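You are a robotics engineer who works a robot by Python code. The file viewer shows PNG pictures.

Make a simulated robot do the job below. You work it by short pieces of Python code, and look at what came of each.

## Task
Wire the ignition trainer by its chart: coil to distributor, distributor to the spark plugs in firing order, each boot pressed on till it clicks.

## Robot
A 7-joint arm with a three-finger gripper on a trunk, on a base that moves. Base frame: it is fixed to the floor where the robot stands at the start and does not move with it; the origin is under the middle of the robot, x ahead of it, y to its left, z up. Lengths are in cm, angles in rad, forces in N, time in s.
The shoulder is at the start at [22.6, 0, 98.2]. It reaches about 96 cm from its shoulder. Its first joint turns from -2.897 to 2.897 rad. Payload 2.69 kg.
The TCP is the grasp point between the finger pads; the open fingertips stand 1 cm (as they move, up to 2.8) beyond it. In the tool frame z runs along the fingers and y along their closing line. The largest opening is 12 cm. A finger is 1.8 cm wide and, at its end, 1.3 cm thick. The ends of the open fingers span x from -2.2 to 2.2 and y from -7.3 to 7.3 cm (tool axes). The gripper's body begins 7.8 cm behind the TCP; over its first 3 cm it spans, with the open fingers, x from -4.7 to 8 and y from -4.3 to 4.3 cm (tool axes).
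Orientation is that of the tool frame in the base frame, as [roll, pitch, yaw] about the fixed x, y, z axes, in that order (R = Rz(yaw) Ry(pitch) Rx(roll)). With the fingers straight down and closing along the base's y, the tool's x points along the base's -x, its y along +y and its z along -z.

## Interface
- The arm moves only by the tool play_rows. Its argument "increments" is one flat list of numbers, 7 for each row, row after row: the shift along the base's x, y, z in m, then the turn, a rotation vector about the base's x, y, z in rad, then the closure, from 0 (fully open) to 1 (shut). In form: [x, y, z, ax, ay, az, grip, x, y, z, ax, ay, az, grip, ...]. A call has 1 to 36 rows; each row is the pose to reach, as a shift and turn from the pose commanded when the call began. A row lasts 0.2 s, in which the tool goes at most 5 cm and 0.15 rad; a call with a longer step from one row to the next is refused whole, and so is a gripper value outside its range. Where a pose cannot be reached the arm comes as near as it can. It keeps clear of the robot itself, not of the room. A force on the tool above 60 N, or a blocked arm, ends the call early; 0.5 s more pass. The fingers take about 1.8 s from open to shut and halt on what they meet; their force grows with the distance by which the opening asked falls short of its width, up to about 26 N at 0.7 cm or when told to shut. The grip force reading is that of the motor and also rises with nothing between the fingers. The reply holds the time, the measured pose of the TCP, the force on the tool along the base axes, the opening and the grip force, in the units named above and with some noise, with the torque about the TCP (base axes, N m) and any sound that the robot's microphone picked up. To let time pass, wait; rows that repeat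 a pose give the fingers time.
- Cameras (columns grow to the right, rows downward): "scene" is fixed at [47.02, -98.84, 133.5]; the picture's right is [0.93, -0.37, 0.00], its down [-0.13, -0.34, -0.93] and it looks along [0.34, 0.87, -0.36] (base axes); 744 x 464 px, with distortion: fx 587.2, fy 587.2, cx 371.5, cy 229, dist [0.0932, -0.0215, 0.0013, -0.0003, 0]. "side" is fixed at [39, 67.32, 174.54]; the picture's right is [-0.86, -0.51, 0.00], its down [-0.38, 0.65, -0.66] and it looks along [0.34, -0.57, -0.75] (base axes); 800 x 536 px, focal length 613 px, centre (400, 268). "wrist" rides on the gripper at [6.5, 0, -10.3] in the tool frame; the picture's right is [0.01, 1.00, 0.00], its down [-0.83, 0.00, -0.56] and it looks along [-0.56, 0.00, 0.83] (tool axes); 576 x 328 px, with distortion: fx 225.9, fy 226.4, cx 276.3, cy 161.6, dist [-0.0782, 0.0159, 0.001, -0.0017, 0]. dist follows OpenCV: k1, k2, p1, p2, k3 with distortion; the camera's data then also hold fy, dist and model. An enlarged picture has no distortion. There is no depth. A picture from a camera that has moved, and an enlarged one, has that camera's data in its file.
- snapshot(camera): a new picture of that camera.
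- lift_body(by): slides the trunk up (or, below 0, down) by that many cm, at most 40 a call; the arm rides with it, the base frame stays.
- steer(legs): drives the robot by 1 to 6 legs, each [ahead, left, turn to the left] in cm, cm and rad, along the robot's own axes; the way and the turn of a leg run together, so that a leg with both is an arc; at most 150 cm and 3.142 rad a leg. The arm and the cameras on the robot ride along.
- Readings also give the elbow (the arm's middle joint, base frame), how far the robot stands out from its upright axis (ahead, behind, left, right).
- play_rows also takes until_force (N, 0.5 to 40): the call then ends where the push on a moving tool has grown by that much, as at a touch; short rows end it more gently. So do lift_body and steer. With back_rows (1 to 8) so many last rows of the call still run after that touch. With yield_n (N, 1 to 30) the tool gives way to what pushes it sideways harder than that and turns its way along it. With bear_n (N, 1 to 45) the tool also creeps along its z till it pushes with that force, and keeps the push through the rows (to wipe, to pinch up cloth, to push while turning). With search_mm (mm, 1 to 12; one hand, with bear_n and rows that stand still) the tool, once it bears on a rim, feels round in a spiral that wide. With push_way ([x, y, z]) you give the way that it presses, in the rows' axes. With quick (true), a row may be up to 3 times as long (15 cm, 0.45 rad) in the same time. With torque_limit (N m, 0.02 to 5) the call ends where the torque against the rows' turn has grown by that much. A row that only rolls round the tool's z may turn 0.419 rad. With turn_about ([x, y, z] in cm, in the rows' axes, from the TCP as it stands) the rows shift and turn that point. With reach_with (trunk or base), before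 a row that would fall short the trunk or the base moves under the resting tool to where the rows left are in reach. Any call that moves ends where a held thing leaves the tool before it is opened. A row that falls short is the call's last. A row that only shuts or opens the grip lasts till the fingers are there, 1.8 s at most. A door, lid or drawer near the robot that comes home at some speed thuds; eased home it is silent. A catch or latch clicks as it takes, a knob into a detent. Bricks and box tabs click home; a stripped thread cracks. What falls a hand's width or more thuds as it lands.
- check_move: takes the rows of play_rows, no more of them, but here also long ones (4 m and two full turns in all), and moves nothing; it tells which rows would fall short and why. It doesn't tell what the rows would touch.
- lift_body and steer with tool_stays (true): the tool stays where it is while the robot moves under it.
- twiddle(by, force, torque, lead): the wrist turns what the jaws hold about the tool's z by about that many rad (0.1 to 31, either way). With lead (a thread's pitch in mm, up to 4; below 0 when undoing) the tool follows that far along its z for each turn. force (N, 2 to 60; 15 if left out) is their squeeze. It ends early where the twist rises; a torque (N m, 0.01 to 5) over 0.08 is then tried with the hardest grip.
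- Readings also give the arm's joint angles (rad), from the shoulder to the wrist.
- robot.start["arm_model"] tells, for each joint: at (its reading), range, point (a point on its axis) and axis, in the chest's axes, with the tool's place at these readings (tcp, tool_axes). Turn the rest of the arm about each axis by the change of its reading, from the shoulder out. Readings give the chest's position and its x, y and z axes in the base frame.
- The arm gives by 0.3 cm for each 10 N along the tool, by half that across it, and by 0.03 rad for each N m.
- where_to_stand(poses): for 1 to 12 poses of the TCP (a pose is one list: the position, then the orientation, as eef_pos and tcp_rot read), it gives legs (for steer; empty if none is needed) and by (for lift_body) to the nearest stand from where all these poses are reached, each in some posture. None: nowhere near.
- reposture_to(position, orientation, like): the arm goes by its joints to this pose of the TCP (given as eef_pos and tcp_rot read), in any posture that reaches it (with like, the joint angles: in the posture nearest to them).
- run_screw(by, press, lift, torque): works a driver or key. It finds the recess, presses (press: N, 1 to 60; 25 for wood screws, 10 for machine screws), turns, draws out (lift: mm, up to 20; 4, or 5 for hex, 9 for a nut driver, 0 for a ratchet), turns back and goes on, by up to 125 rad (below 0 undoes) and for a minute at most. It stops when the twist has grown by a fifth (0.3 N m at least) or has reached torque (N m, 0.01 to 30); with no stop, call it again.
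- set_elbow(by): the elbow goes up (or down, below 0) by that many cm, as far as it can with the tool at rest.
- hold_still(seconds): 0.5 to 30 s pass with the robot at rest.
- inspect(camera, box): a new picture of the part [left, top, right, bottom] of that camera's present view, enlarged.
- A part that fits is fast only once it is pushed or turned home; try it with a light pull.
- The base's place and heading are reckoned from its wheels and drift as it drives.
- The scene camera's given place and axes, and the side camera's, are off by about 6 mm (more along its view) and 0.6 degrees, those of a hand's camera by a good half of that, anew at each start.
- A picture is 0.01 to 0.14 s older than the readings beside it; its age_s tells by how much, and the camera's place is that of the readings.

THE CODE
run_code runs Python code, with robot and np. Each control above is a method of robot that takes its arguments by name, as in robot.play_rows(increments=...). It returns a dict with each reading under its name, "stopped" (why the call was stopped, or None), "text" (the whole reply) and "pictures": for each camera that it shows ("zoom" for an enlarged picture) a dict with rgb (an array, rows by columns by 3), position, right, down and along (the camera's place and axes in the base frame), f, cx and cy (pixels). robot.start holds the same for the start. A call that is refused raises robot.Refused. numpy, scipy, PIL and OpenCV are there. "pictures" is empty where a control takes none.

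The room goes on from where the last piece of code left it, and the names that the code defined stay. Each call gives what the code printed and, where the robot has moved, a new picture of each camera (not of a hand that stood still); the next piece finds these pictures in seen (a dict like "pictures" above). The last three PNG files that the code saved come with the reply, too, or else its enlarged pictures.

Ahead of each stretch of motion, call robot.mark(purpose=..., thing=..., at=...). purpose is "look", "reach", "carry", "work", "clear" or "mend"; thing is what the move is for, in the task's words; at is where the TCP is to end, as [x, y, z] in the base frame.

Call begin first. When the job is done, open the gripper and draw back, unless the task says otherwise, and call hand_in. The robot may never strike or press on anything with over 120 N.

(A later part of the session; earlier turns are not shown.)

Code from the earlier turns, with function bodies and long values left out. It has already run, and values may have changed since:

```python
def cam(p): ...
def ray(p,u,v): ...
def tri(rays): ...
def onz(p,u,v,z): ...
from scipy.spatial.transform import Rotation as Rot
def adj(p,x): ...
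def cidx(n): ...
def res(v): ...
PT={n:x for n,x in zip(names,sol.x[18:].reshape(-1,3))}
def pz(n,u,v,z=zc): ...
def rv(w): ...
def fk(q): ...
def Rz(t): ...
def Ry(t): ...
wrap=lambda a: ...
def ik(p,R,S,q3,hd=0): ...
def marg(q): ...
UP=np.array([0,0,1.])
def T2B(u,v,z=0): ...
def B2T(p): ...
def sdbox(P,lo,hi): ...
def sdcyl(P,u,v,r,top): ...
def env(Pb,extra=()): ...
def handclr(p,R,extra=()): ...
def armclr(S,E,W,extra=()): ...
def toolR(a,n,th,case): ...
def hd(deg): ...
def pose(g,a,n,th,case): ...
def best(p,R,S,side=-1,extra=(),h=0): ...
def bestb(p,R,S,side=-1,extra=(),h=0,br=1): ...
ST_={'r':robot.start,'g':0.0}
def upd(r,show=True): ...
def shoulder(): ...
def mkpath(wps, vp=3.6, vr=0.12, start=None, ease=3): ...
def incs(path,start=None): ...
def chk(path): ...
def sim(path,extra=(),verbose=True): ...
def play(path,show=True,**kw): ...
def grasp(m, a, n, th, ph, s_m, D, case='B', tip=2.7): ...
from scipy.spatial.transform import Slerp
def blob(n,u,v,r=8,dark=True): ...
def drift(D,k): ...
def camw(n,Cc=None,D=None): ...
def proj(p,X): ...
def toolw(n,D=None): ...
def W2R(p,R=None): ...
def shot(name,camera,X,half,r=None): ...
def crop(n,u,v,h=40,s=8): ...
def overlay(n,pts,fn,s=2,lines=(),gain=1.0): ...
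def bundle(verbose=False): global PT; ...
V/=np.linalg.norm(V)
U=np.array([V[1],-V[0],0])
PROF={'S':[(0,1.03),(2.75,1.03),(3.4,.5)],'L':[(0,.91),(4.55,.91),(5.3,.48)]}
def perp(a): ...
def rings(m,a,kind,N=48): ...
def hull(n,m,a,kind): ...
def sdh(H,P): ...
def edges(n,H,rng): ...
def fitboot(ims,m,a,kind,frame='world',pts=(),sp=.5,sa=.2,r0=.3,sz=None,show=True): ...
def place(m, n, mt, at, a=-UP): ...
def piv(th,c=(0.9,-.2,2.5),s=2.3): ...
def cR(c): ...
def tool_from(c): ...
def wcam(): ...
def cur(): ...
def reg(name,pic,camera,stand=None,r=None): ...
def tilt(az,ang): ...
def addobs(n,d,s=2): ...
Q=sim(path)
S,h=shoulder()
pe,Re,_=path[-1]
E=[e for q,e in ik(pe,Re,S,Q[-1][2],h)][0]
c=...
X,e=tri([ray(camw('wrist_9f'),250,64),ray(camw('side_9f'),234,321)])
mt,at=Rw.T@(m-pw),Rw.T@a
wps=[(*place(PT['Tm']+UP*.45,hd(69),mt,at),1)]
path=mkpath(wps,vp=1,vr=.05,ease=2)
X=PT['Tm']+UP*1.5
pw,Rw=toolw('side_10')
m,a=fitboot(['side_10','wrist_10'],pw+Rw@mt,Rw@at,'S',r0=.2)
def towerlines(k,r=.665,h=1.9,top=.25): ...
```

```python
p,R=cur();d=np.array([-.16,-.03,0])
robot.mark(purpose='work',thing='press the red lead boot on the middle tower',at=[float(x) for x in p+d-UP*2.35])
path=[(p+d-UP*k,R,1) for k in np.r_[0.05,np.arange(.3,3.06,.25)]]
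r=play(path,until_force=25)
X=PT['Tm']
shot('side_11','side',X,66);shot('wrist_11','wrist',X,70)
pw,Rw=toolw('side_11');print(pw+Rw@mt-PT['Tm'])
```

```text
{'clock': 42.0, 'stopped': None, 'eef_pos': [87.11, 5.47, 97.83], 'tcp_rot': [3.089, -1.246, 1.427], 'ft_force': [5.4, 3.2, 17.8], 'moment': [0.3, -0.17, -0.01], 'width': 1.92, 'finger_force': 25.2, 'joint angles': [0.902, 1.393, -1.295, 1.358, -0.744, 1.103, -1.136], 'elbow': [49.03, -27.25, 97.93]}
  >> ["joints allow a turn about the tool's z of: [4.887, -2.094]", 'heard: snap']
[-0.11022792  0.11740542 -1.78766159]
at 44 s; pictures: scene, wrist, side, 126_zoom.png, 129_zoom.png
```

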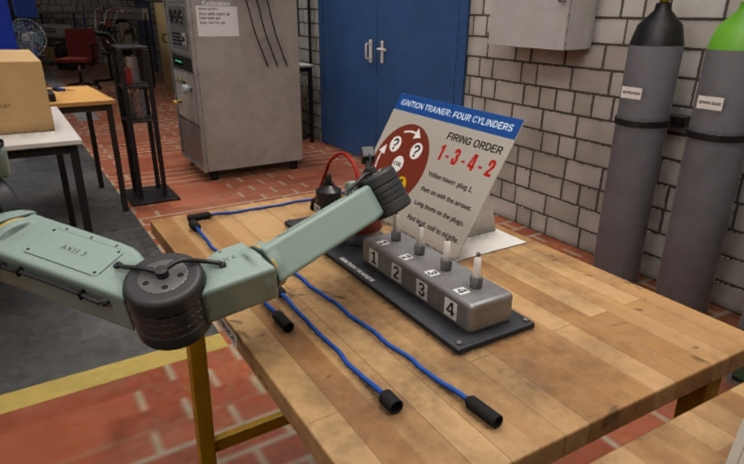

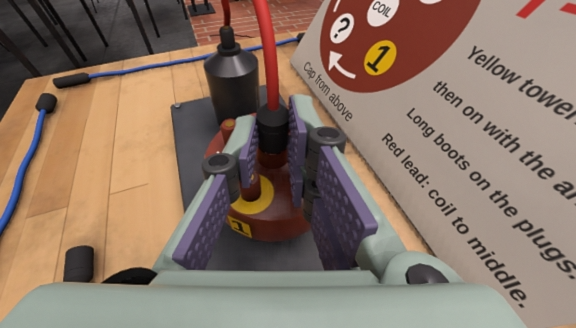

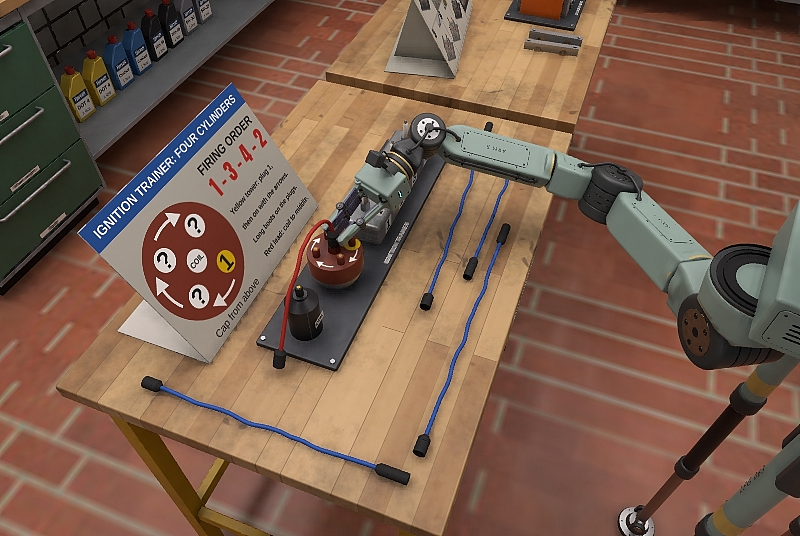

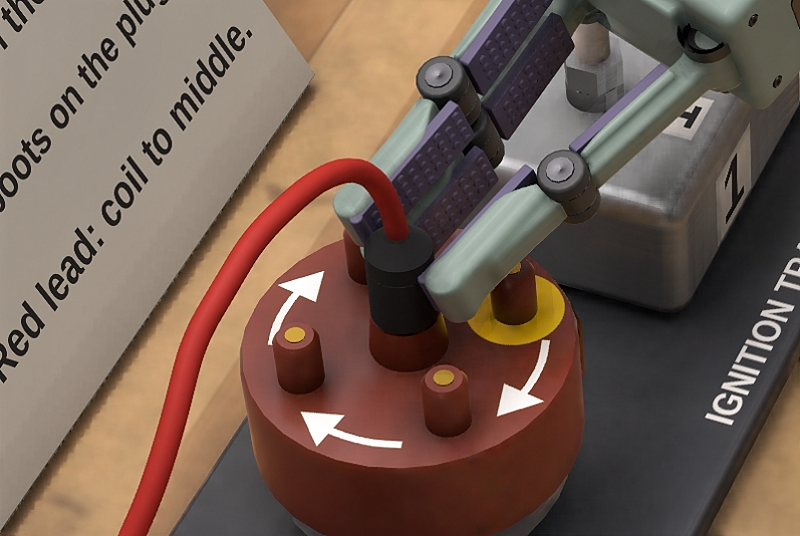

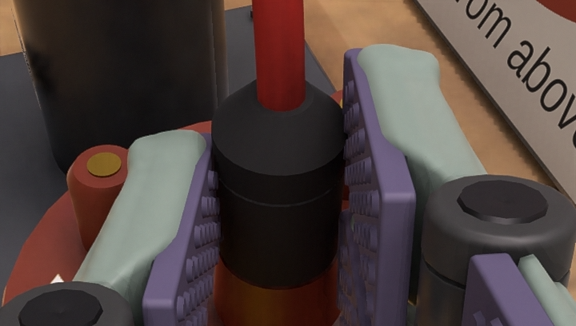

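```python
def rel(rows,**kw):
    o=[]
    for d,g in rows:o+=[float(x)/100 for x in d]+[0.,0.,0.,float(g)]
    r=upd(robot.play_rows(increments=o,**kw));ST_['g']=rows[-1][1];return r
robot.mark(purpose='work',thing='light pull on the red lead boot',at=[87.2,5.5,97.9])
r=rel([((.03,0,.5),1),((.06,0,.95),1),((.06,0,1.15),1),((.06,0,1.15),1),((.06,0,1.15),1),((.06,0,1.15),1)])
pw,Rw=cur();print(pw+Rw@mt-PT['Tm'])
for c in('scene','side'):reg(c+'_11f',robot.snapshot(camera=c)['pictures'][c],c)
X=pz('side_11f',279,359,88.5);print(B2T(X))
shot('side_12','side',X+UP*1,66);shot('scene_12','scene',X+UP*1,62)
```

```text
{'clock': 45.2, 'stopped': None, 'eef_pos': [87.19, 5.4, 98.04], 'tcp_rot': [3.119, -1.217, 1.402], 'ft_force': [-2.0, -0.6, -9.5], 'moment': [-0.27, 0.06, 0.05], 'width': 1.92, 'finger_force': 25.8, 'joint angles': [0.897, 1.414, -1.299, 1.354, -0.75, 1.117, -1.115], 'elbow': [49.35, -26.8, 98.77]}
  >> ['mean force: [-1.16, -0.38, -7.79]', "joints allow a turn about the tool's z of: [4.887, -2.094]"]
[-0.03229273  0.09565827 -1.97940736]
[ 0.82253593 21.27853112 88.5       ]
at 47 s; pictures: scene, wrist, side, 138_zoom.png, 141_zoom.png
```

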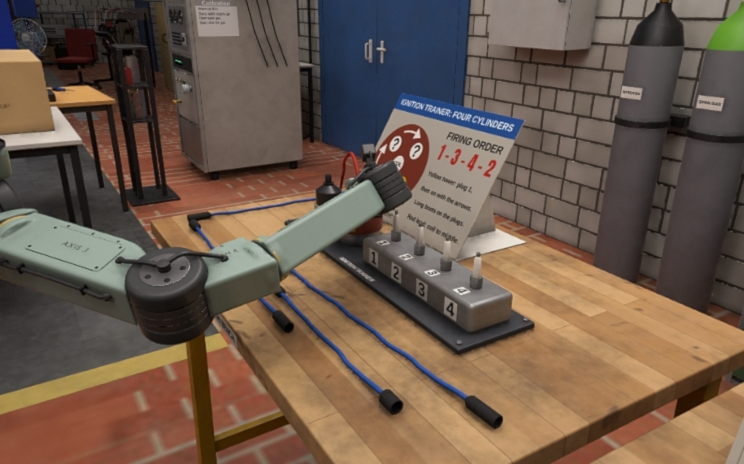

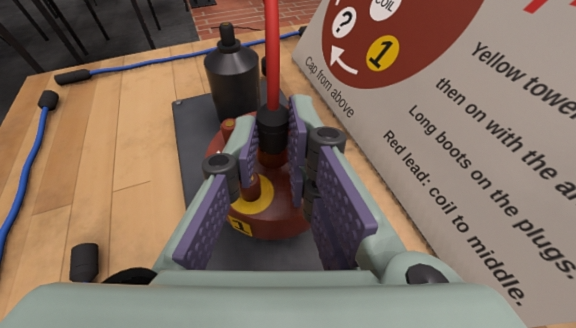

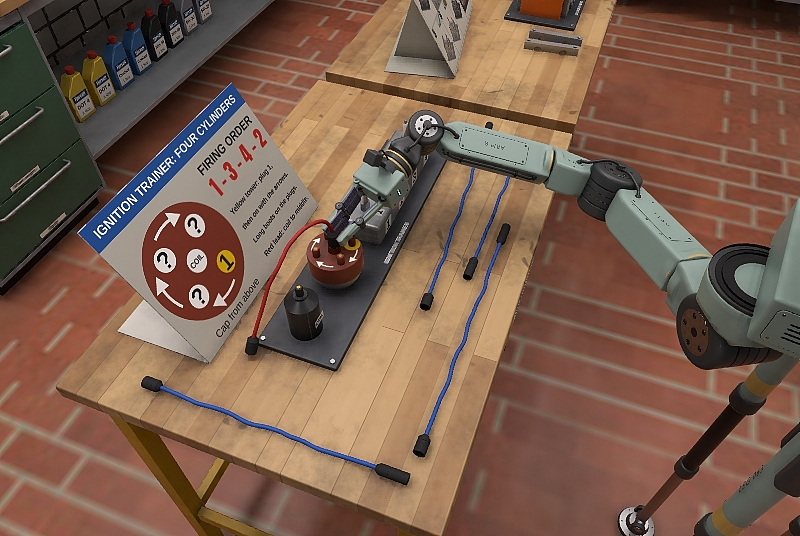

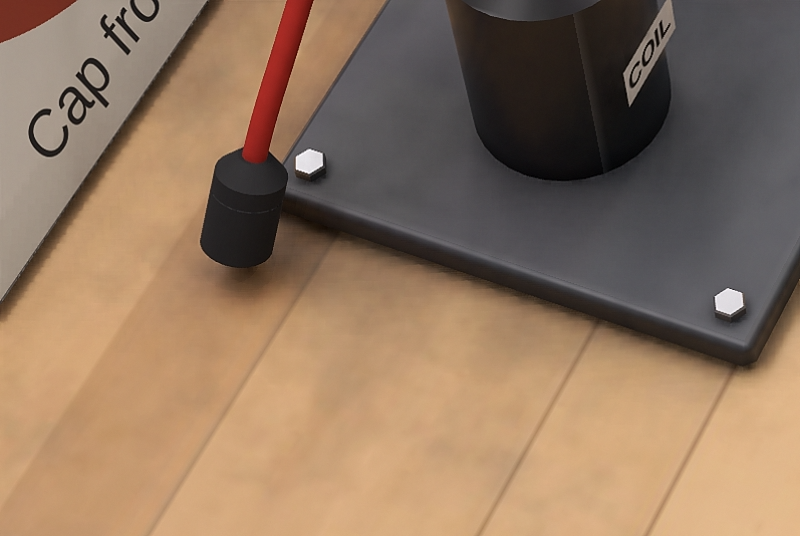

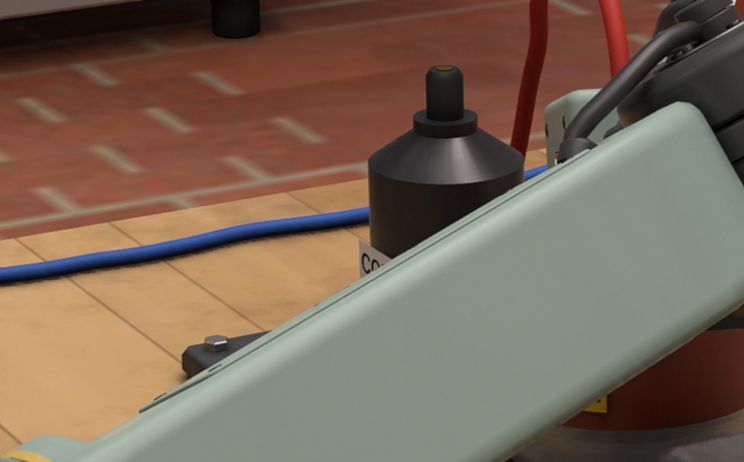

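```python
p,R=cur();n0=hd(69)
robot.mark(purpose='clear',thing='red lead boot on the middle tower',at=[float(x) for x in p-n0*4+UP*5])
r=rel([((0,0,-.3),1),((0,0,-.35),.803),((0,0,-.35),.803)])
p,R=cur()
mF=T2B(3.5,21.8,86.7);aF=-UP*np.cos(.25)+hd(80)*np.sin(.25)
nF=hd(-10);nF=nF-aF*(nF@aF);nF/=np.linalg.norm(nF)
def grasp2(m,a,n,th,mtool):
    # mouth at the given tool-frame point
    R=toolR(a,n,th,'B');return W2R(np.array(m)-R@np.array(mtool),R)
pg,Rg=grasp2(mF,aF,nF,20,(-1.9,0,2.6));pre=pg-Rg[:,2]*6+UP*1.5
sl=Slerp([0,1],Rot.from_matrix(np.array([R,Rg])))
path=mkpath([(p-n0*.9+UP*1.5,R,.8),(p-n0*3.5+UP*4-U*1.5,sl(.06).as_matrix(),.7),(W2R(T2B(-10.5,6,102)),sl(.55).as_matrix(),.62),(W2R(T2B(-9,19,97)),sl(.92).as_matrix(),.6),(pre,Rg,.6)],vp=2.6,vr=.11)
sim(path+[(pg,Rg,.6)]);print(chk(path+[(pg,Rg,.6)]),pg)
```

```text
{'clock': 47.8, 'stopped': None, 'eef_pos': [87.23, 5.39, 98.05], 'tcp_rot': [3.114, -1.225, 1.41], 'ft_force': [-1.5, 0.2, 0.4], 'moment': [0.08, 0.0, 0.0], 'width': 2.35, 'finger_force': 0.0, 'joint angles': [0.895, 1.407, -1.295, 1.349, -0.747, 1.119, -1.124], 'elbow': [49.32, -26.86, 98.54]}
  >> ["joints allow a turn about the tool's z of: [4.887, -2.094]"]
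21 rows; margin (0.02, 9) hand (np.float64(-0.1), 'plugs', 0) arm (np.float64(6.1), 'table', 20) max dq 0.73 q end [ 0.25  1.71 -1.85  1.84  0.37 -1.39 -1.05]
['every row is in reach'] [85.67552534 29.56052431 89.29151939]
at 48 s; pictures: scene, wrist, side
```

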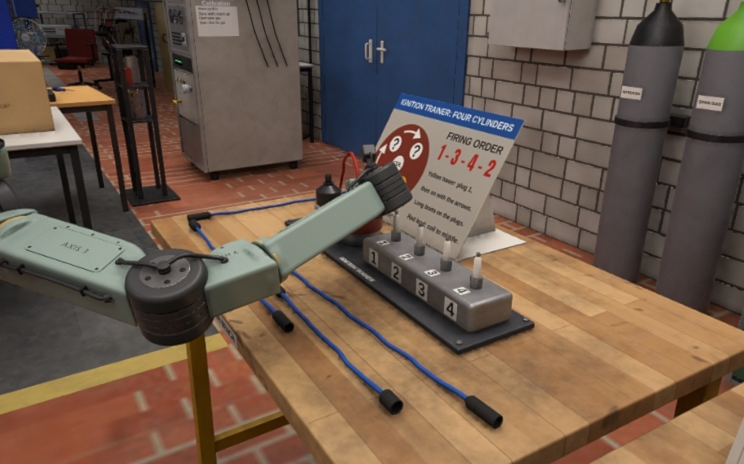

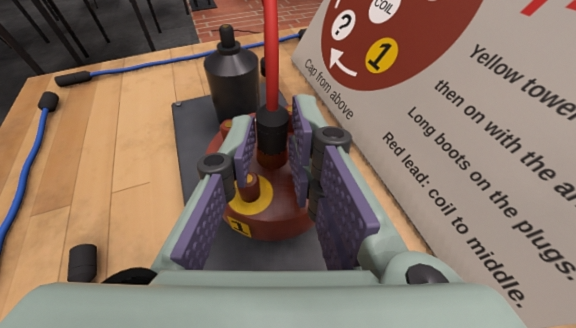

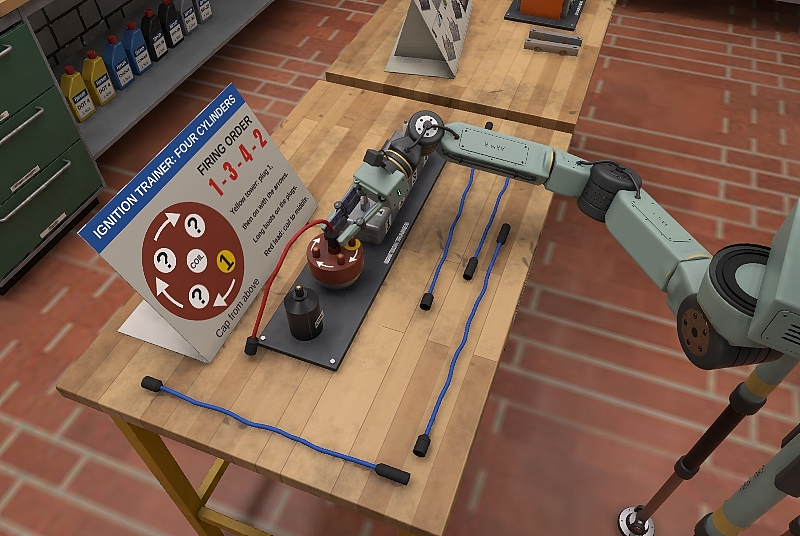

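```python
X=pz('side_12',245,208,88.3);print(B2T(X))
mF=T2B(6.2,21.9,86.8);aF=-UP*np.cos(.27)+hd(75)*np.sin(.27)
def nrm(n,a): n=n-a*(n@a);return n/np.linalg.norm(n)
nF=nrm(hd(-3),aF)
pg,Rg=grasp2(mF,aF,nF,33,(-1.7,0,3.05));pre=pg-Rg[:,2]*6
p,R=cur()
def Rp(az,th):return toolR(-UP,hd(az),th,'B')
path=mkpath([(p-n0*.9+UP*1.5,R,.8),(p-n0*3+UP*4.5-U*1.5,Rp(66,30),.7),(W2R(T2B(-9.5,6,103)),Rp(35,42),.62),(W2R(T2B(-7,19.5,99)),Rp(6,40),.6),(pre,Rg,.6)],vp=2.6,vr=.11)
Q=sim(path+[(pg,Rg,.6)]);print(Q[::2].round(1));print(chk(path+[(pg,Rg,.6)]),pg)
```

```text
[ 6.45850334 20.38975971 88.3       ]
22 rows; margin (0.13, 10) hand (np.float64(-0.1), 'plugs', 0) arm (np.float64(6.6), 'plugs', 0) max dq 0.31 q end [ 0.34  1.7  -1.75  1.77 -2.58  1.1   1.84]
[[ 0.9  1.4 -1.3  1.4 -0.7  1.1 -1.1]
 [ 0.9  1.5 -1.3  1.4 -0.7  1.1 -1.1]
 [ 1.   1.7 -1.3  1.5 -0.8  1.1 -0.9]
 [ 1.1  1.8 -1.4  1.8 -0.9  0.9 -0.5]
 [ 1.1  1.9 -1.4  2.  -1.2  0.7  0. ]
 [ 1.   2.  -1.4  2.1 -1.5  0.8  0.6]
 [ 0.8  2.  -1.4  2.1 -1.8  1.   1. ]
 [ 0.6  2.  -1.5  2.  -2.   1.2  1.3]
 [ 0.5  1.9 -1.6  2.  -2.2  1.2  1.7]
 [ 0.4  1.8 -1.7  2.  -2.4  1.2  1.9]
 [ 0.4  1.8 -1.7  2.  -2.5  1.2  1.9]]
['every row is in reach'] [88.4199943  29.77544928 89.68768998]
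at 48 s; pictures: scene, wrist, side
```

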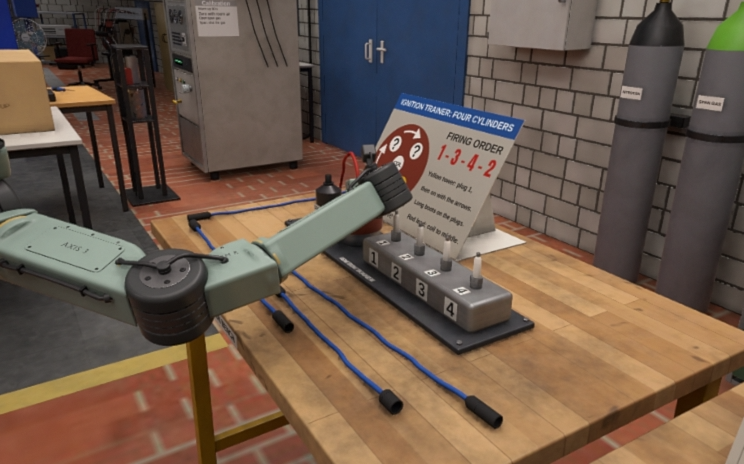

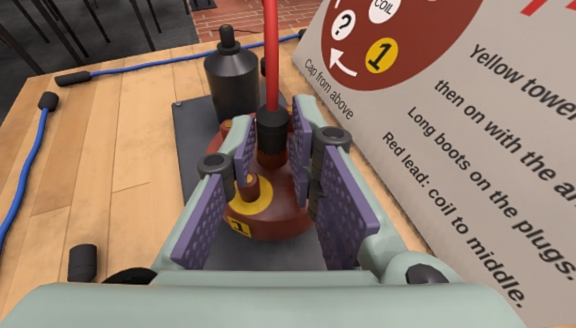

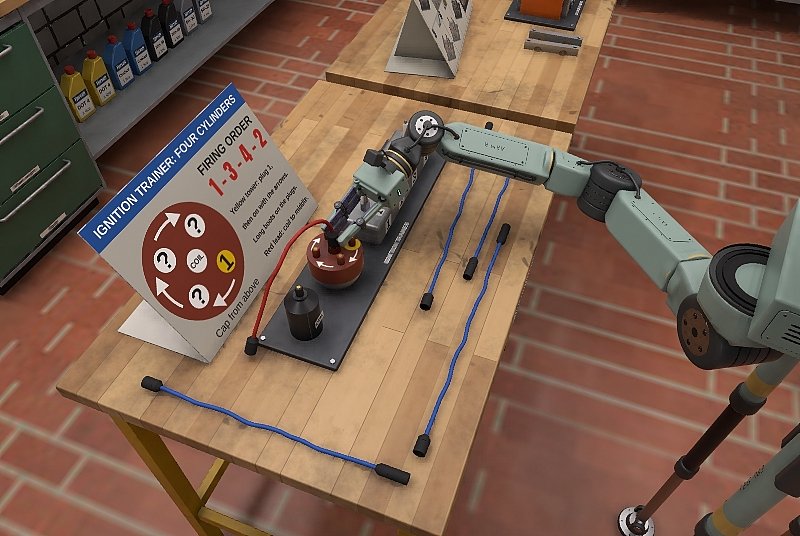

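```python
robot.mark(purpose='reach',thing='red coil lead, second boot',at=[float(x) for x in pg])
r=play(path)
X=mF-aF*1.5
shot('side_13','side',X,66);shot('wrist_13','wrist',X,60);shot('scene_13','scene',X,62)
```

```text
{'clock': 52.3, 'stopped': None, 'eef_pos': [83.51, 28.27, 92.51], 'tcp_rot': [-2.659, -0.994, -0.302], 'ft_force': [-0.3, -0.1, -0.2], 'moment': [-0.01, -0.04, -0.01], 'width': 4.77, 'finger_force': 0.0, 'joint angles': [0.417, 1.726, -1.658, 1.957, -2.543, 1.236, 1.84], 'elbow': [58.04, -12.43, 108.22]}
  >> ["joints allow a turn about the tool's z of: [1.745, -5.236]"]
at 52 s; pictures: scene, wrist, side, 159_zoom.png, 162_zoom.png, 164_zoom.png
```

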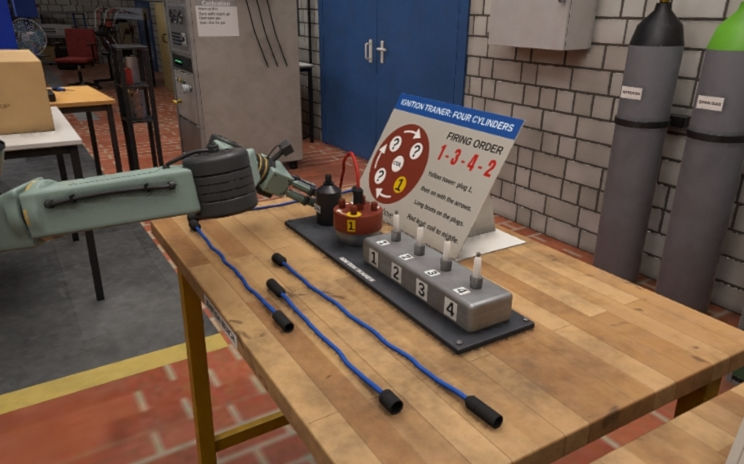

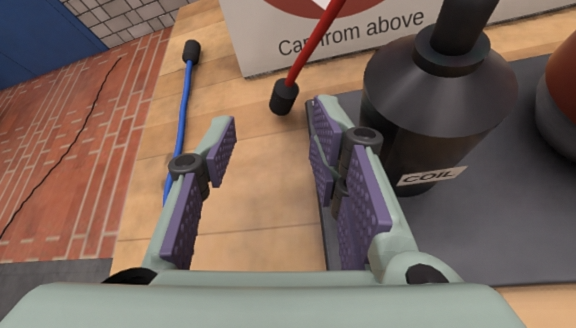

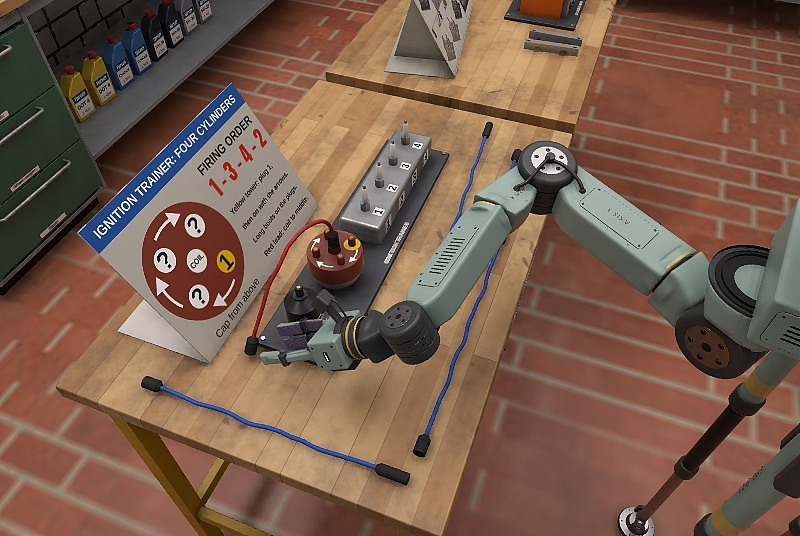

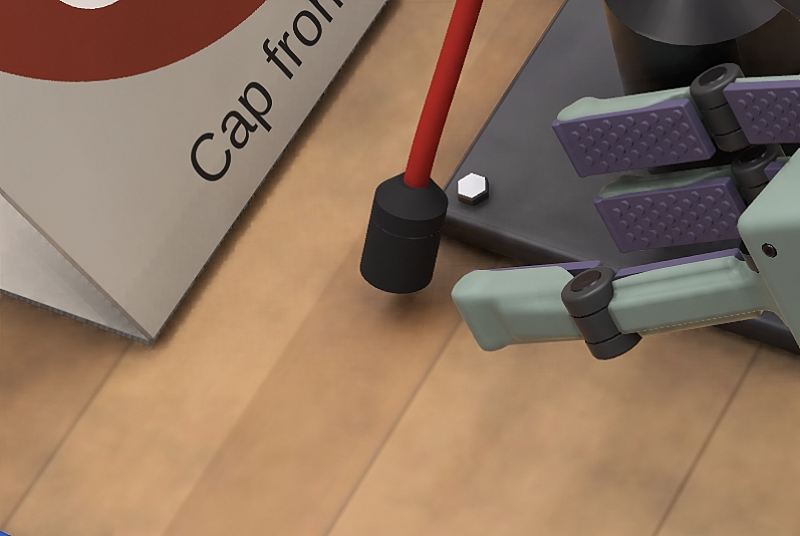

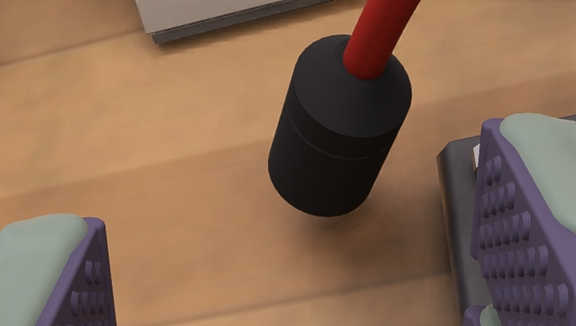

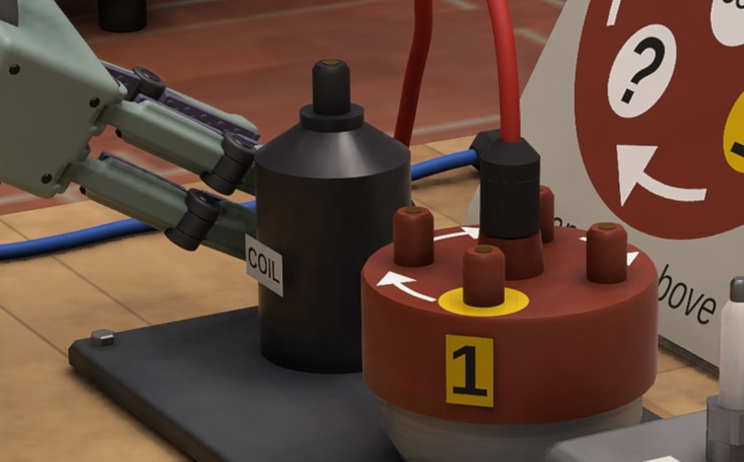

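```python
cE,e=tri([ray(camw('side_13'),417,180),ray(camw('wrist_13'),364,62)]);print(B2T(cE),e)
m,a=fitboot(['side_13','wrist_13'],cE+aF*3.25,aF,'S',r0=.5);print(B2T(m),a@U,a@V,np.degrees(np.arccos(-a[2])))
mF,aF=m,a
fitboot(['scene_13'],PT['Tm']-UP*1.93,-UP,'S',sp=.05,sa=.02,r0=.15,show=False)
print('plate corner',B2T(pz('side_12',275,193,87.25)),B2T(pz('side_12',752,353,87.25)))
FT=np.array([(x,y,2.75) for x in(-2.2,2.2) for y in(1.6,2.9)]+[(x,-y,2.75) for x in(-.9,.9) for y in(1.6,2.9)])
for az in(-3,-10):
    pg,Rg=grasp2(mF,aF,nrm(hd(az),aF),33,(-1.7,0,3.05));print(B2T(pg+FT@Rg.T).round(1)[[0,1,5]],handclr(pg,Rg))
```

```text
[ 6.18188536 19.70651117 90.09706794] [np.float64(0.01480154175134), np.float64(0.014801541751332723)]
   side_13 74 edge pts, rms cm 0.019
   wrist_13 81 edge pts, rms cm 0.014
  mouth [90.8  30.05 87.25] axis [ 0.073  0.441 -0.894]
[ 6.66983538 21.10038753 87.2498901 ] 0.14486061945510018 0.4234469372075506 26.585951809733306
   scene_13 52 edge pts, rms cm 0.011
  mouth [87.67  8.15 95.52] axis [-0.012  0.005 -1.   ]
plate corner [ 6.45695321 19.07353138 87.25      ] [-8.57750857 19.08618852 87.25      ]
[[ 6.  19.8 86.3]
 [ 6.  18.7 85.7]
 [ 6.8 23.4 89.3]] (np.float64(-1.1), 'coil')
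[[ 5.9 19.9 86.3]
 [ 5.7 18.8 85.7]
 [ 7.1 23.3 89.3]] (np.float64(-0.4), 'coil')
at 52 s; pictures: fit.png
```

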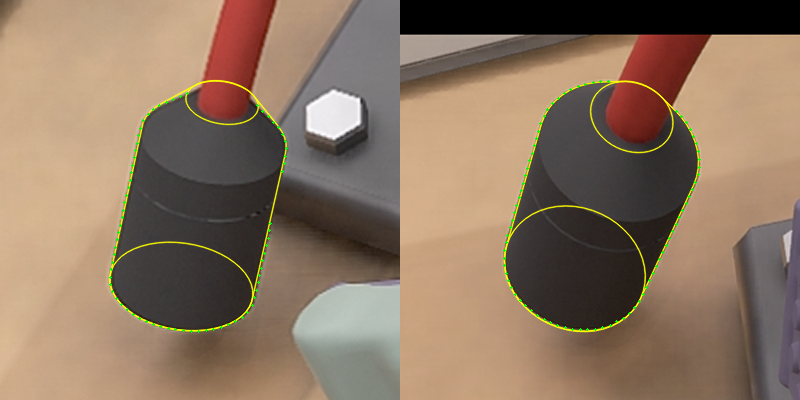

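```python
aS=-UP*np.cos(np.radians(15))+hd(72)*np.sin(np.radians(15));nS=nrm(hd(-18),aS)
cB=mF-aF*2.0   # point of the boot's axis at the pads' middle
def FTp(w):return np.array([(x,y,2.75) for x in(-2.2,2.2) for y in(w/2,w/2+1.3)]+[(x,-y,2.75) for x in(-.9,.9) for y in(w/2,w/2+1.3)])
mv=cB+aS*.55
p1,R1=grasp2(mv,aS,nS,30,(-1.75,0,2.95))
print(B2T(mv),B2T(p1+FTp(3.8)@R1.T).round(1)[[0,1,3,5]],handclr(p1,R1))
for s in(0,2.6,3.25,5):print(s,(R1.T@(W2R(mF-aF*s)-p1)).round(2))
p2=p1+hd(72)*2.1-UP*.2
print(B2T(p2+FTp(3.0)@R1.T).round(1)[[0,1,3,5]],handclr(p2,R1))
path=mkpath([(p1-R1[:,2]*3.2,R1,.67),(p1,R1,.685)],vp=1.3,vr=.07,ease=2);path+=mkpath([(p2,R1,.75)],start=(p1,R1),vp=.7,ease=1)
path=[(p,R,g if i<len(path)-4 else max(g,.685)) for i,(p,R,g) in enumerate(path)]
sim(path);print(chk(path));print([round(x[2],2) for x in path])
```

```text
[ 6.42410285 20.388877   88.50715888] [[ 5.4 18.9 87.7]
 [ 5.  17.7 87.4]
 [ 6.8 16.  91.1]
 [ 7.5 23.1 90.1]] (np.float64(0.5), 'coil')
0 [-2.96 -0.4   3.67]
2.6 [-0.77  0.12  2.38]
3.25 [-0.22  0.25  2.06]
5 [1.26 0.6  1.19]
[[ 6.2 21.2 87.6]
 [ 5.8 20.  87.3]
 [ 7.6 18.4 91. ]
 [ 8.  24.7 89.8]] (np.float64(2.6), 'coil')
13 rows; margin (0.29, 8) hand (np.float64(0.5), 'coil', 7) arm (np.float64(11.5), 'table', 12) max dq 0.06 q end [ 0.18  1.64 -1.66  1.62 -2.58  1.41  1.88]
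['every row is in reach']
[0.6, 0.62, 0.63, 0.64, 0.66, 0.68, 0.68, 0.68, 0.69, 0.69, 0.69, 0.72, 0.75]
at 52 s; pictures: scene, wrist, side
```

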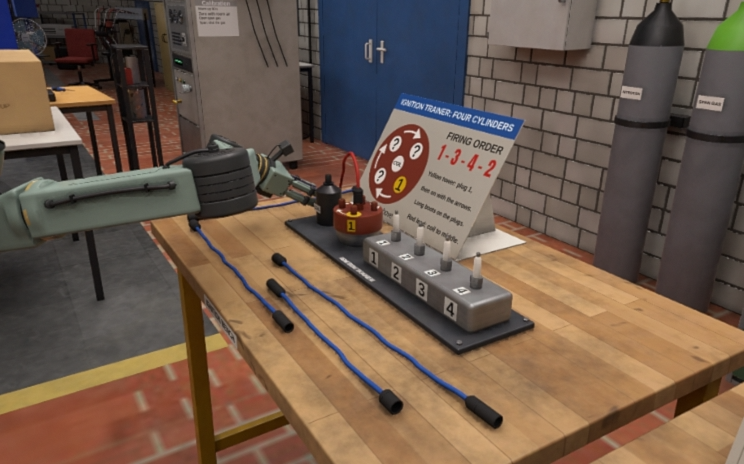

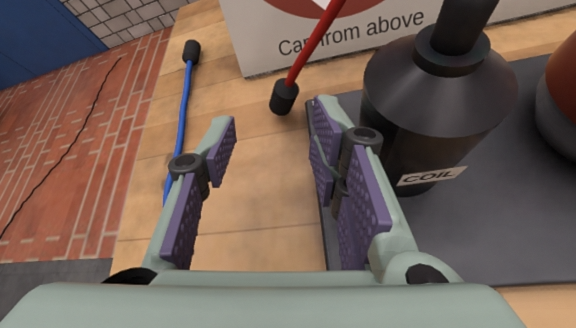

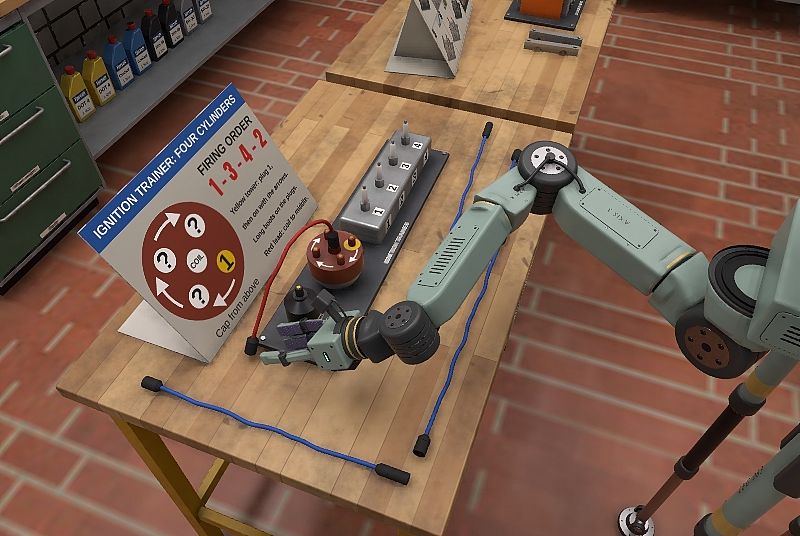

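```python
p1b=p1+hd(72)*.35+UP*.4;p2=p1+hd(72)*2.2-UP*.2
path=mkpath([(p1b-R1[:,2]*3.2,R1,.67),(p1b,R1,.685)],vp=1.3,vr=.07,ease=2);ST_['g']=.685
path+=[(p1b+hd(72)*.6,R1,.7),(p1b+hd(72)*1.3-UP*.1,R1,.73),(p2,R1,.75),(p2,R1,.75),(p2,R1,.75)]
r=play(path,until_force=6)
X=mF-aF*1.5+hd(72)*1.5
shot('side_14','side',X,66);shot('wrist_14','wrist',X,70)
pw,Rw=toolw('side_14')
m,a=fitboot(['side_14','wrist_14'],mF+hd(72)*1.6+UP*.5,aF,'S',r0=.7);print(B2T(m),Rw.T@(m-pw),Rw.T@a)
overlay('side_14',[],'a.png',1);overlay('wrist_14',[],'b.png',1)
```

```text
{'clock': 56.5, 'stopped': None, 'eef_pos': [89.02, 30.84, 91.35], 'tcp_rot': [-2.646, -0.987, -0.565], 'ft_force': [-0.6, 0.1, -0.1], 'moment': [-0.01, 0.0, 0.02], 'width': 3.02, 'finger_force': 0.0, 'joint angles': [0.18, 1.684, -1.693, 1.628, -2.543, 1.382, 1.918], 'elbow': [60.05, -4.34, 106.99]}
  >> ['mean force: [-0.1, -0.05, 0.54]', "joints allow a turn about the tool's z of: [1.396, -5.236]"]
   side_14 26 edge pts, rms cm 0.013
   wrist_14 3 edge pts, rms cm 0.038
  mouth [89.6  32.01 87.97] axis [-0.499  0.315 -0.808]
[ 5.8103321 23.235731  87.9730176] [-2.87871794 -0.37865128  1.89281325] [-0.99889918 -0.02025335 -0.0423112 ]
at 57 s; pictures: scene, wrist, side, fit.png, a.png, b.png
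```

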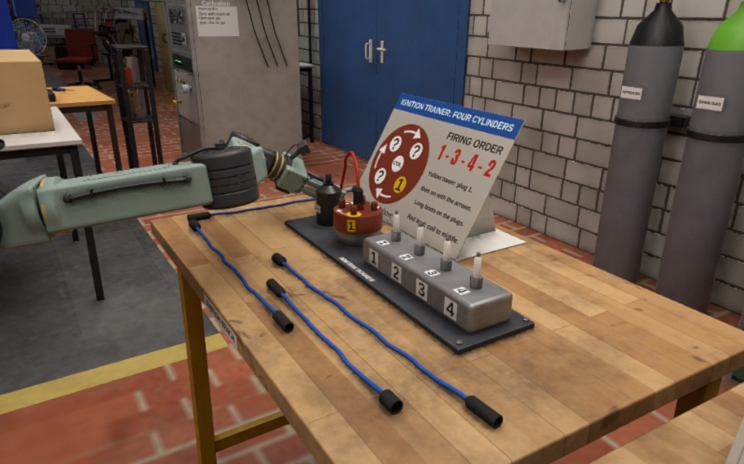

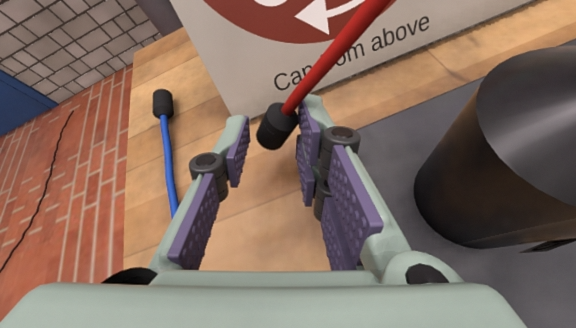

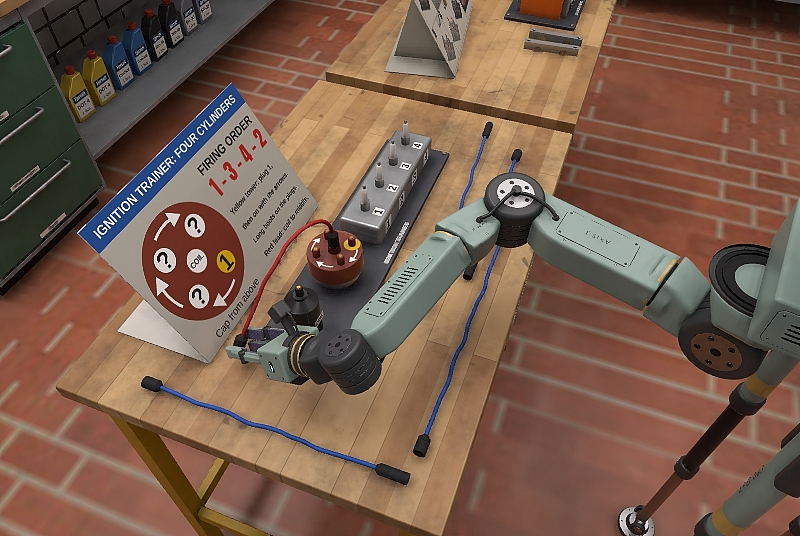

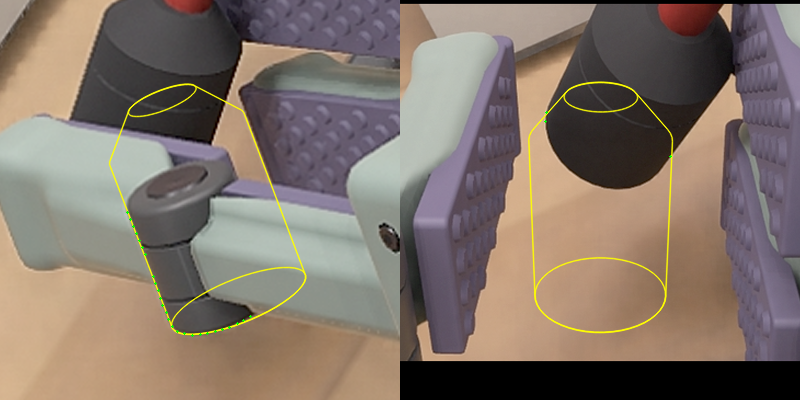

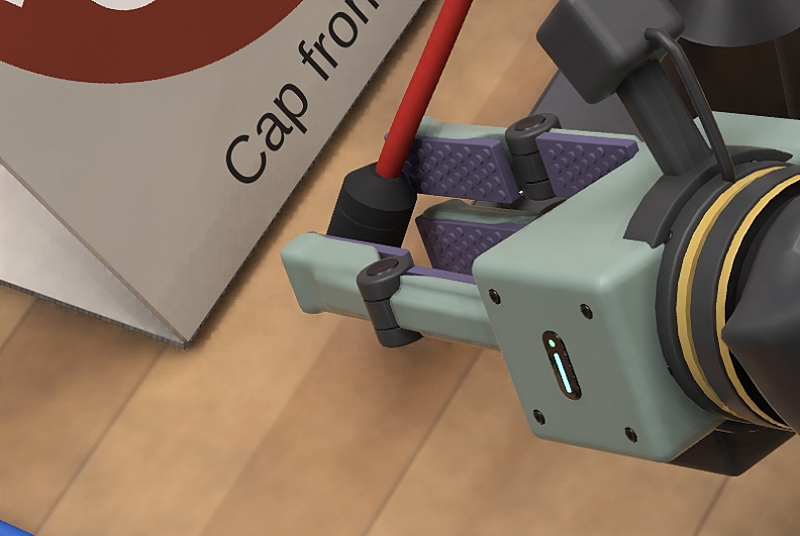

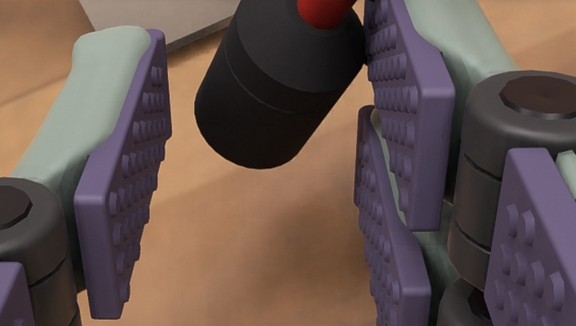

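```python
cE,e=tri([ray(camw('side_14'),388,172),ray(camw('wrist_14'),324,11)]);print(B2T(cE),e)
m,a=fitboot(['side_14','wrist_14'],cE+aF*3.2,aF,'S',r0=.2,pts=[('side_14',3.2,388,172),('wrist_14',3.2,324,11),('wrist_14',0,249,119)]);print(B2T(m),Rw.T@(m-pw),Rw.T@a)
```

```text
[ 7.64924851 20.46588787 90.88339923] [np.float64(0.023115843065207215), np.float64(0.023115843065174075)]
   side_14 38 edge pts, rms cm 0.023
   wrist_14 52 edge pts, rms cm 0.025
  mouth [92.16 31.47 88.35] axis [ 0.084  0.59  -0.803]
[ 8.24192393 22.28708307 88.34534221] [-1.22144786 -0.32080522  3.94252227] [-0.80554006 -0.36537286  0.4664846 ]
at 57 s; pictures: fit.png
```

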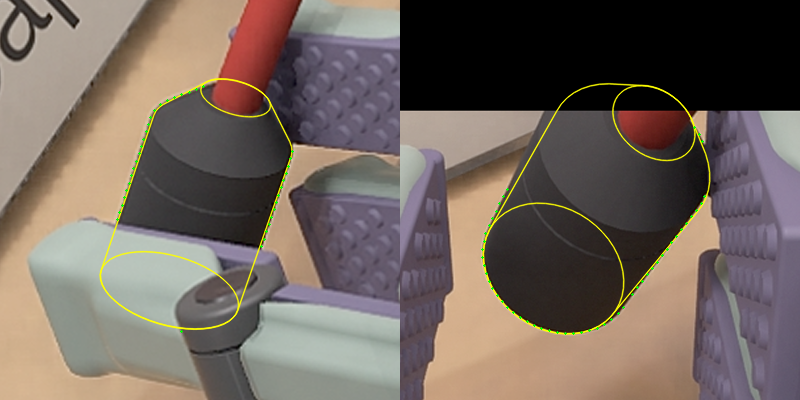

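```python
p,R=cur();pn=p+R@np.array([.5,.05,1.25])
r=play([(p+(pn-p)*.4,R,.75),(p+(pn-p)*.8,R,.75),(pn,R,.75),(pn,R,.75)])
X=pn+R@np.array([0,0,2.3])
shot('side_15','side',X,66);shot('wrist_15','wrist',X,80)
pw,Rw=toolw('side_15')
m,a=fitboot(['side_15','wrist_15'],m,a,'S',r0=.5);print(B2T(m),Rw.T@(m-pw),Rw.T@a)
overlay('side_15',[],'a.png',1);overlay('wrist_15',[],'b.png',1)
```

```text
{'clock': 57.4, 'stopped': None, 'eef_pos': [90.56, 30.61, 91.02], 'tcp_rot': [-2.647, -0.987, -0.565], 'ft_force': [0.5, -0.1, -0.2], 'moment': [-0.01, 0.0, -0.03], 'width': 3.02, 'finger_force': 0.1, 'joint angles': [0.176, 1.676, -1.696, 1.587, -2.546, 1.349, 1.897], 'elbow': [59.94, -4.07, 106.75]}
  >> ["joints allow a turn about the tool's z of: [1.396, -5.236]"]
   side_15 6 edge pts, rms cm 0.029
   wrist_15 2 edge pts, rms cm 0.04
  mouth [91.87 31.4  88.39] axis [ 0.002  0.561 -0.828]
[ 7.95176882 22.26447065 88.38848089] [-1.84471391 -0.13379118  2.35690799] [-0.85655081 -0.31962895  0.40516422]
at 58 s; pictures: scene, wrist, side, fit.png, a.png, b.png
```

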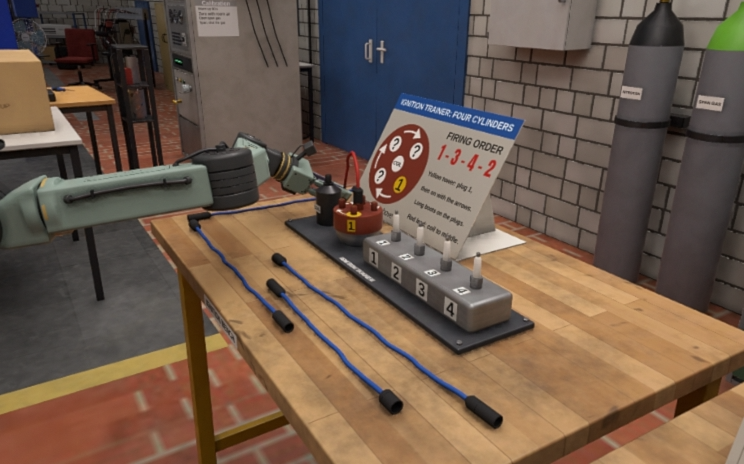

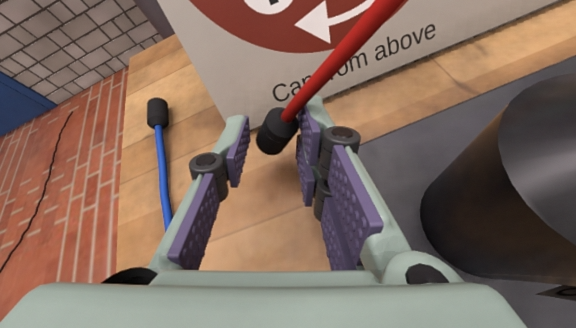

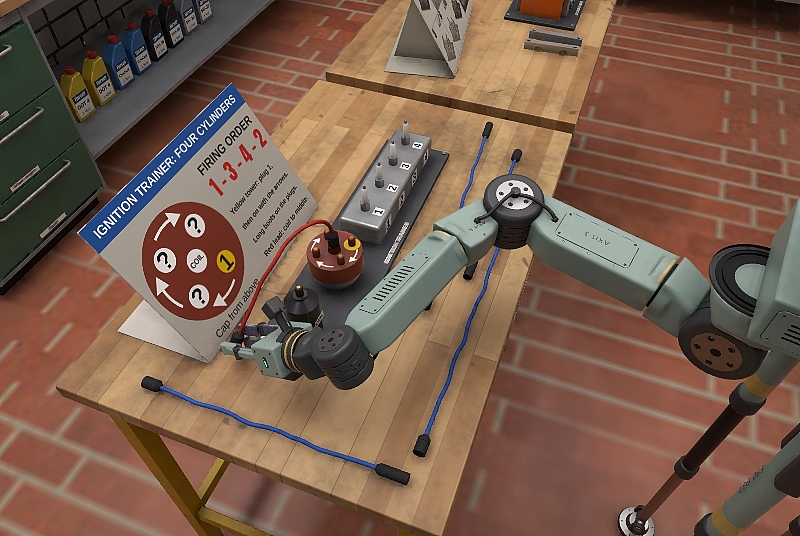

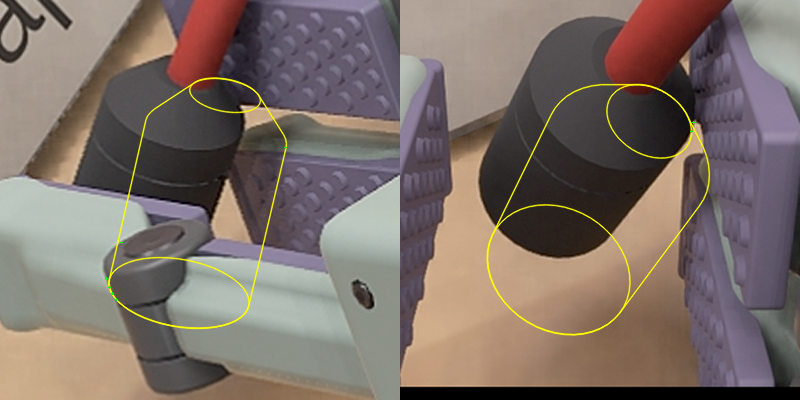

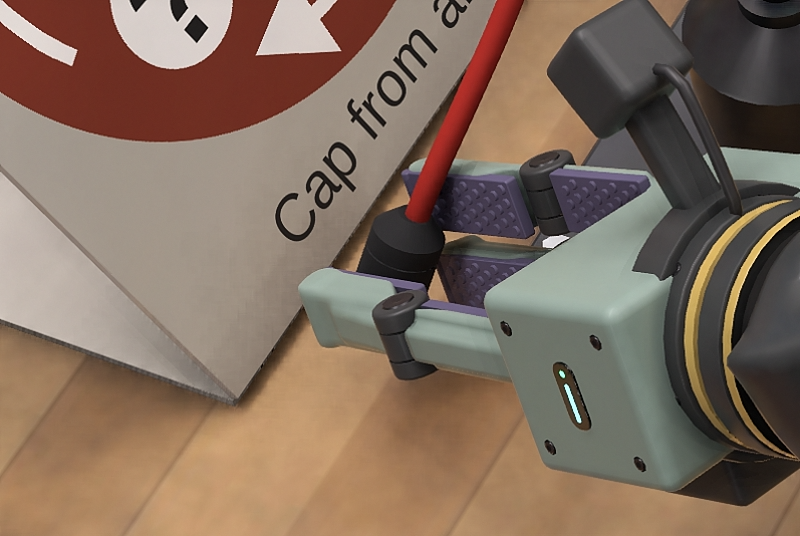

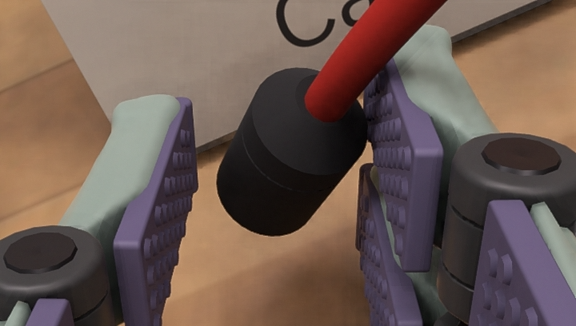

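```python
def fit2(ims,a0,kind,cab,mouth=(),r0=.2):
    Lb=PROF[kind][-1][0]-.05
    cE,e=tri([ray(camw(n),*uv) for n,uv in cab.items()])
    pts=[(n,Lb,*uv) for n,uv in cab.items()]+[(n,0,*uv) for n,uv in dict(mouth).items()]
    m,a=fitboot(ims,cE+a0*Lb,a0,kind,r0=r0,pts=pts);pw,Rw=toolw(ims[0]);print('  T',B2T(m).round(2),'tool',(Rw.T@(m-pw)).round(2),(Rw.T@a).round(3));return m,a
m,a=fit2(['side_15','wrist_15'],aF,'S',{'side_15':(418,215),'wrist_15':(327,101)},{'wrist_15':(264,195)})
```

```text
side_15 27 edge pts, rms cm 0.03
   wrist_15 73 edge pts, rms cm 0.007
  mouth [92.87 31.28 88.75] axis [ 0.152  0.517 -0.842]
  T [ 8.92 21.98 88.75] tool [-1.04 -0.25  3.05] [-0.786 -0.295  0.543]
at 58 s; pictures: fit.png
```

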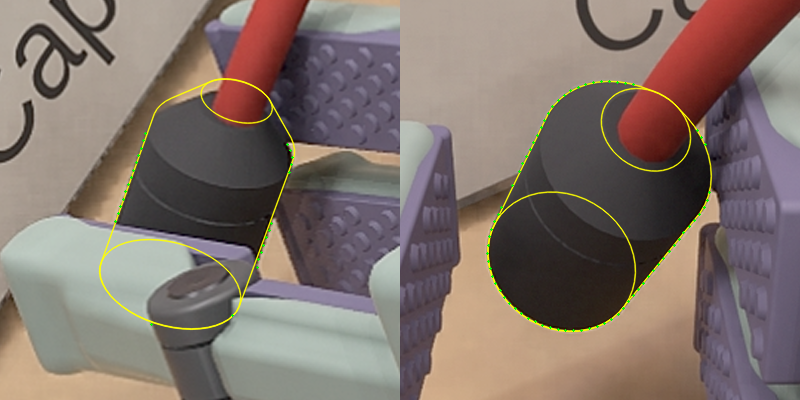

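```python
p,R=cur();pn=p+R@np.array([.42,.1,-.15])
r=play([(pn,R,.75),(pn,R,.8),(pn,R,1),(pn,R,1),(pn,R,1)])
X=pn+R@np.array([0,0,2.3])
shot('side_16','side',X,66);shot('wrist_16','wrist',X,80)
pw,Rw=toolw('side_16')
mt,at=fitboot(['side_16','wrist_16'],[-1.45,0,3.0],[-.82,0,.57],'S','tool',r0=.45)
overlay('side_16',[],'a.png',1);overlay('wrist_16',[],'b.png',1)
```

```text
{'clock': 59.4, 'stopped': None, 'eef_pos': [90.48, 30.39, 91.47], 'tcp_rot': [-2.643, -0.986, -0.568], 'ft_force': [-0.5, -0.6, -0.1], 'moment': [0.03, -0.02, 0.0], 'width': 1.92, 'finger_force': 25.8, 'joint angles': [0.183, 1.681, -1.689, 1.593, -2.541, 1.351, 1.892], 'elbow': [60.27, -4.26, 106.96]}
  >> ['mean force: [0.05, -0.26, 0.02]', "joints allow a turn about the tool's z of: [1.396, -5.236]"]
   side_16 26 edge pts, rms cm 0.026
   wrist_16 43 edge pts, rms cm 0.024
  mouth [-1.64 -0.09  3.17] axis [-0.817 -0.031  0.576]
at 59 s; pictures: scene, wrist, side, fit.png, a.png, b.png
```

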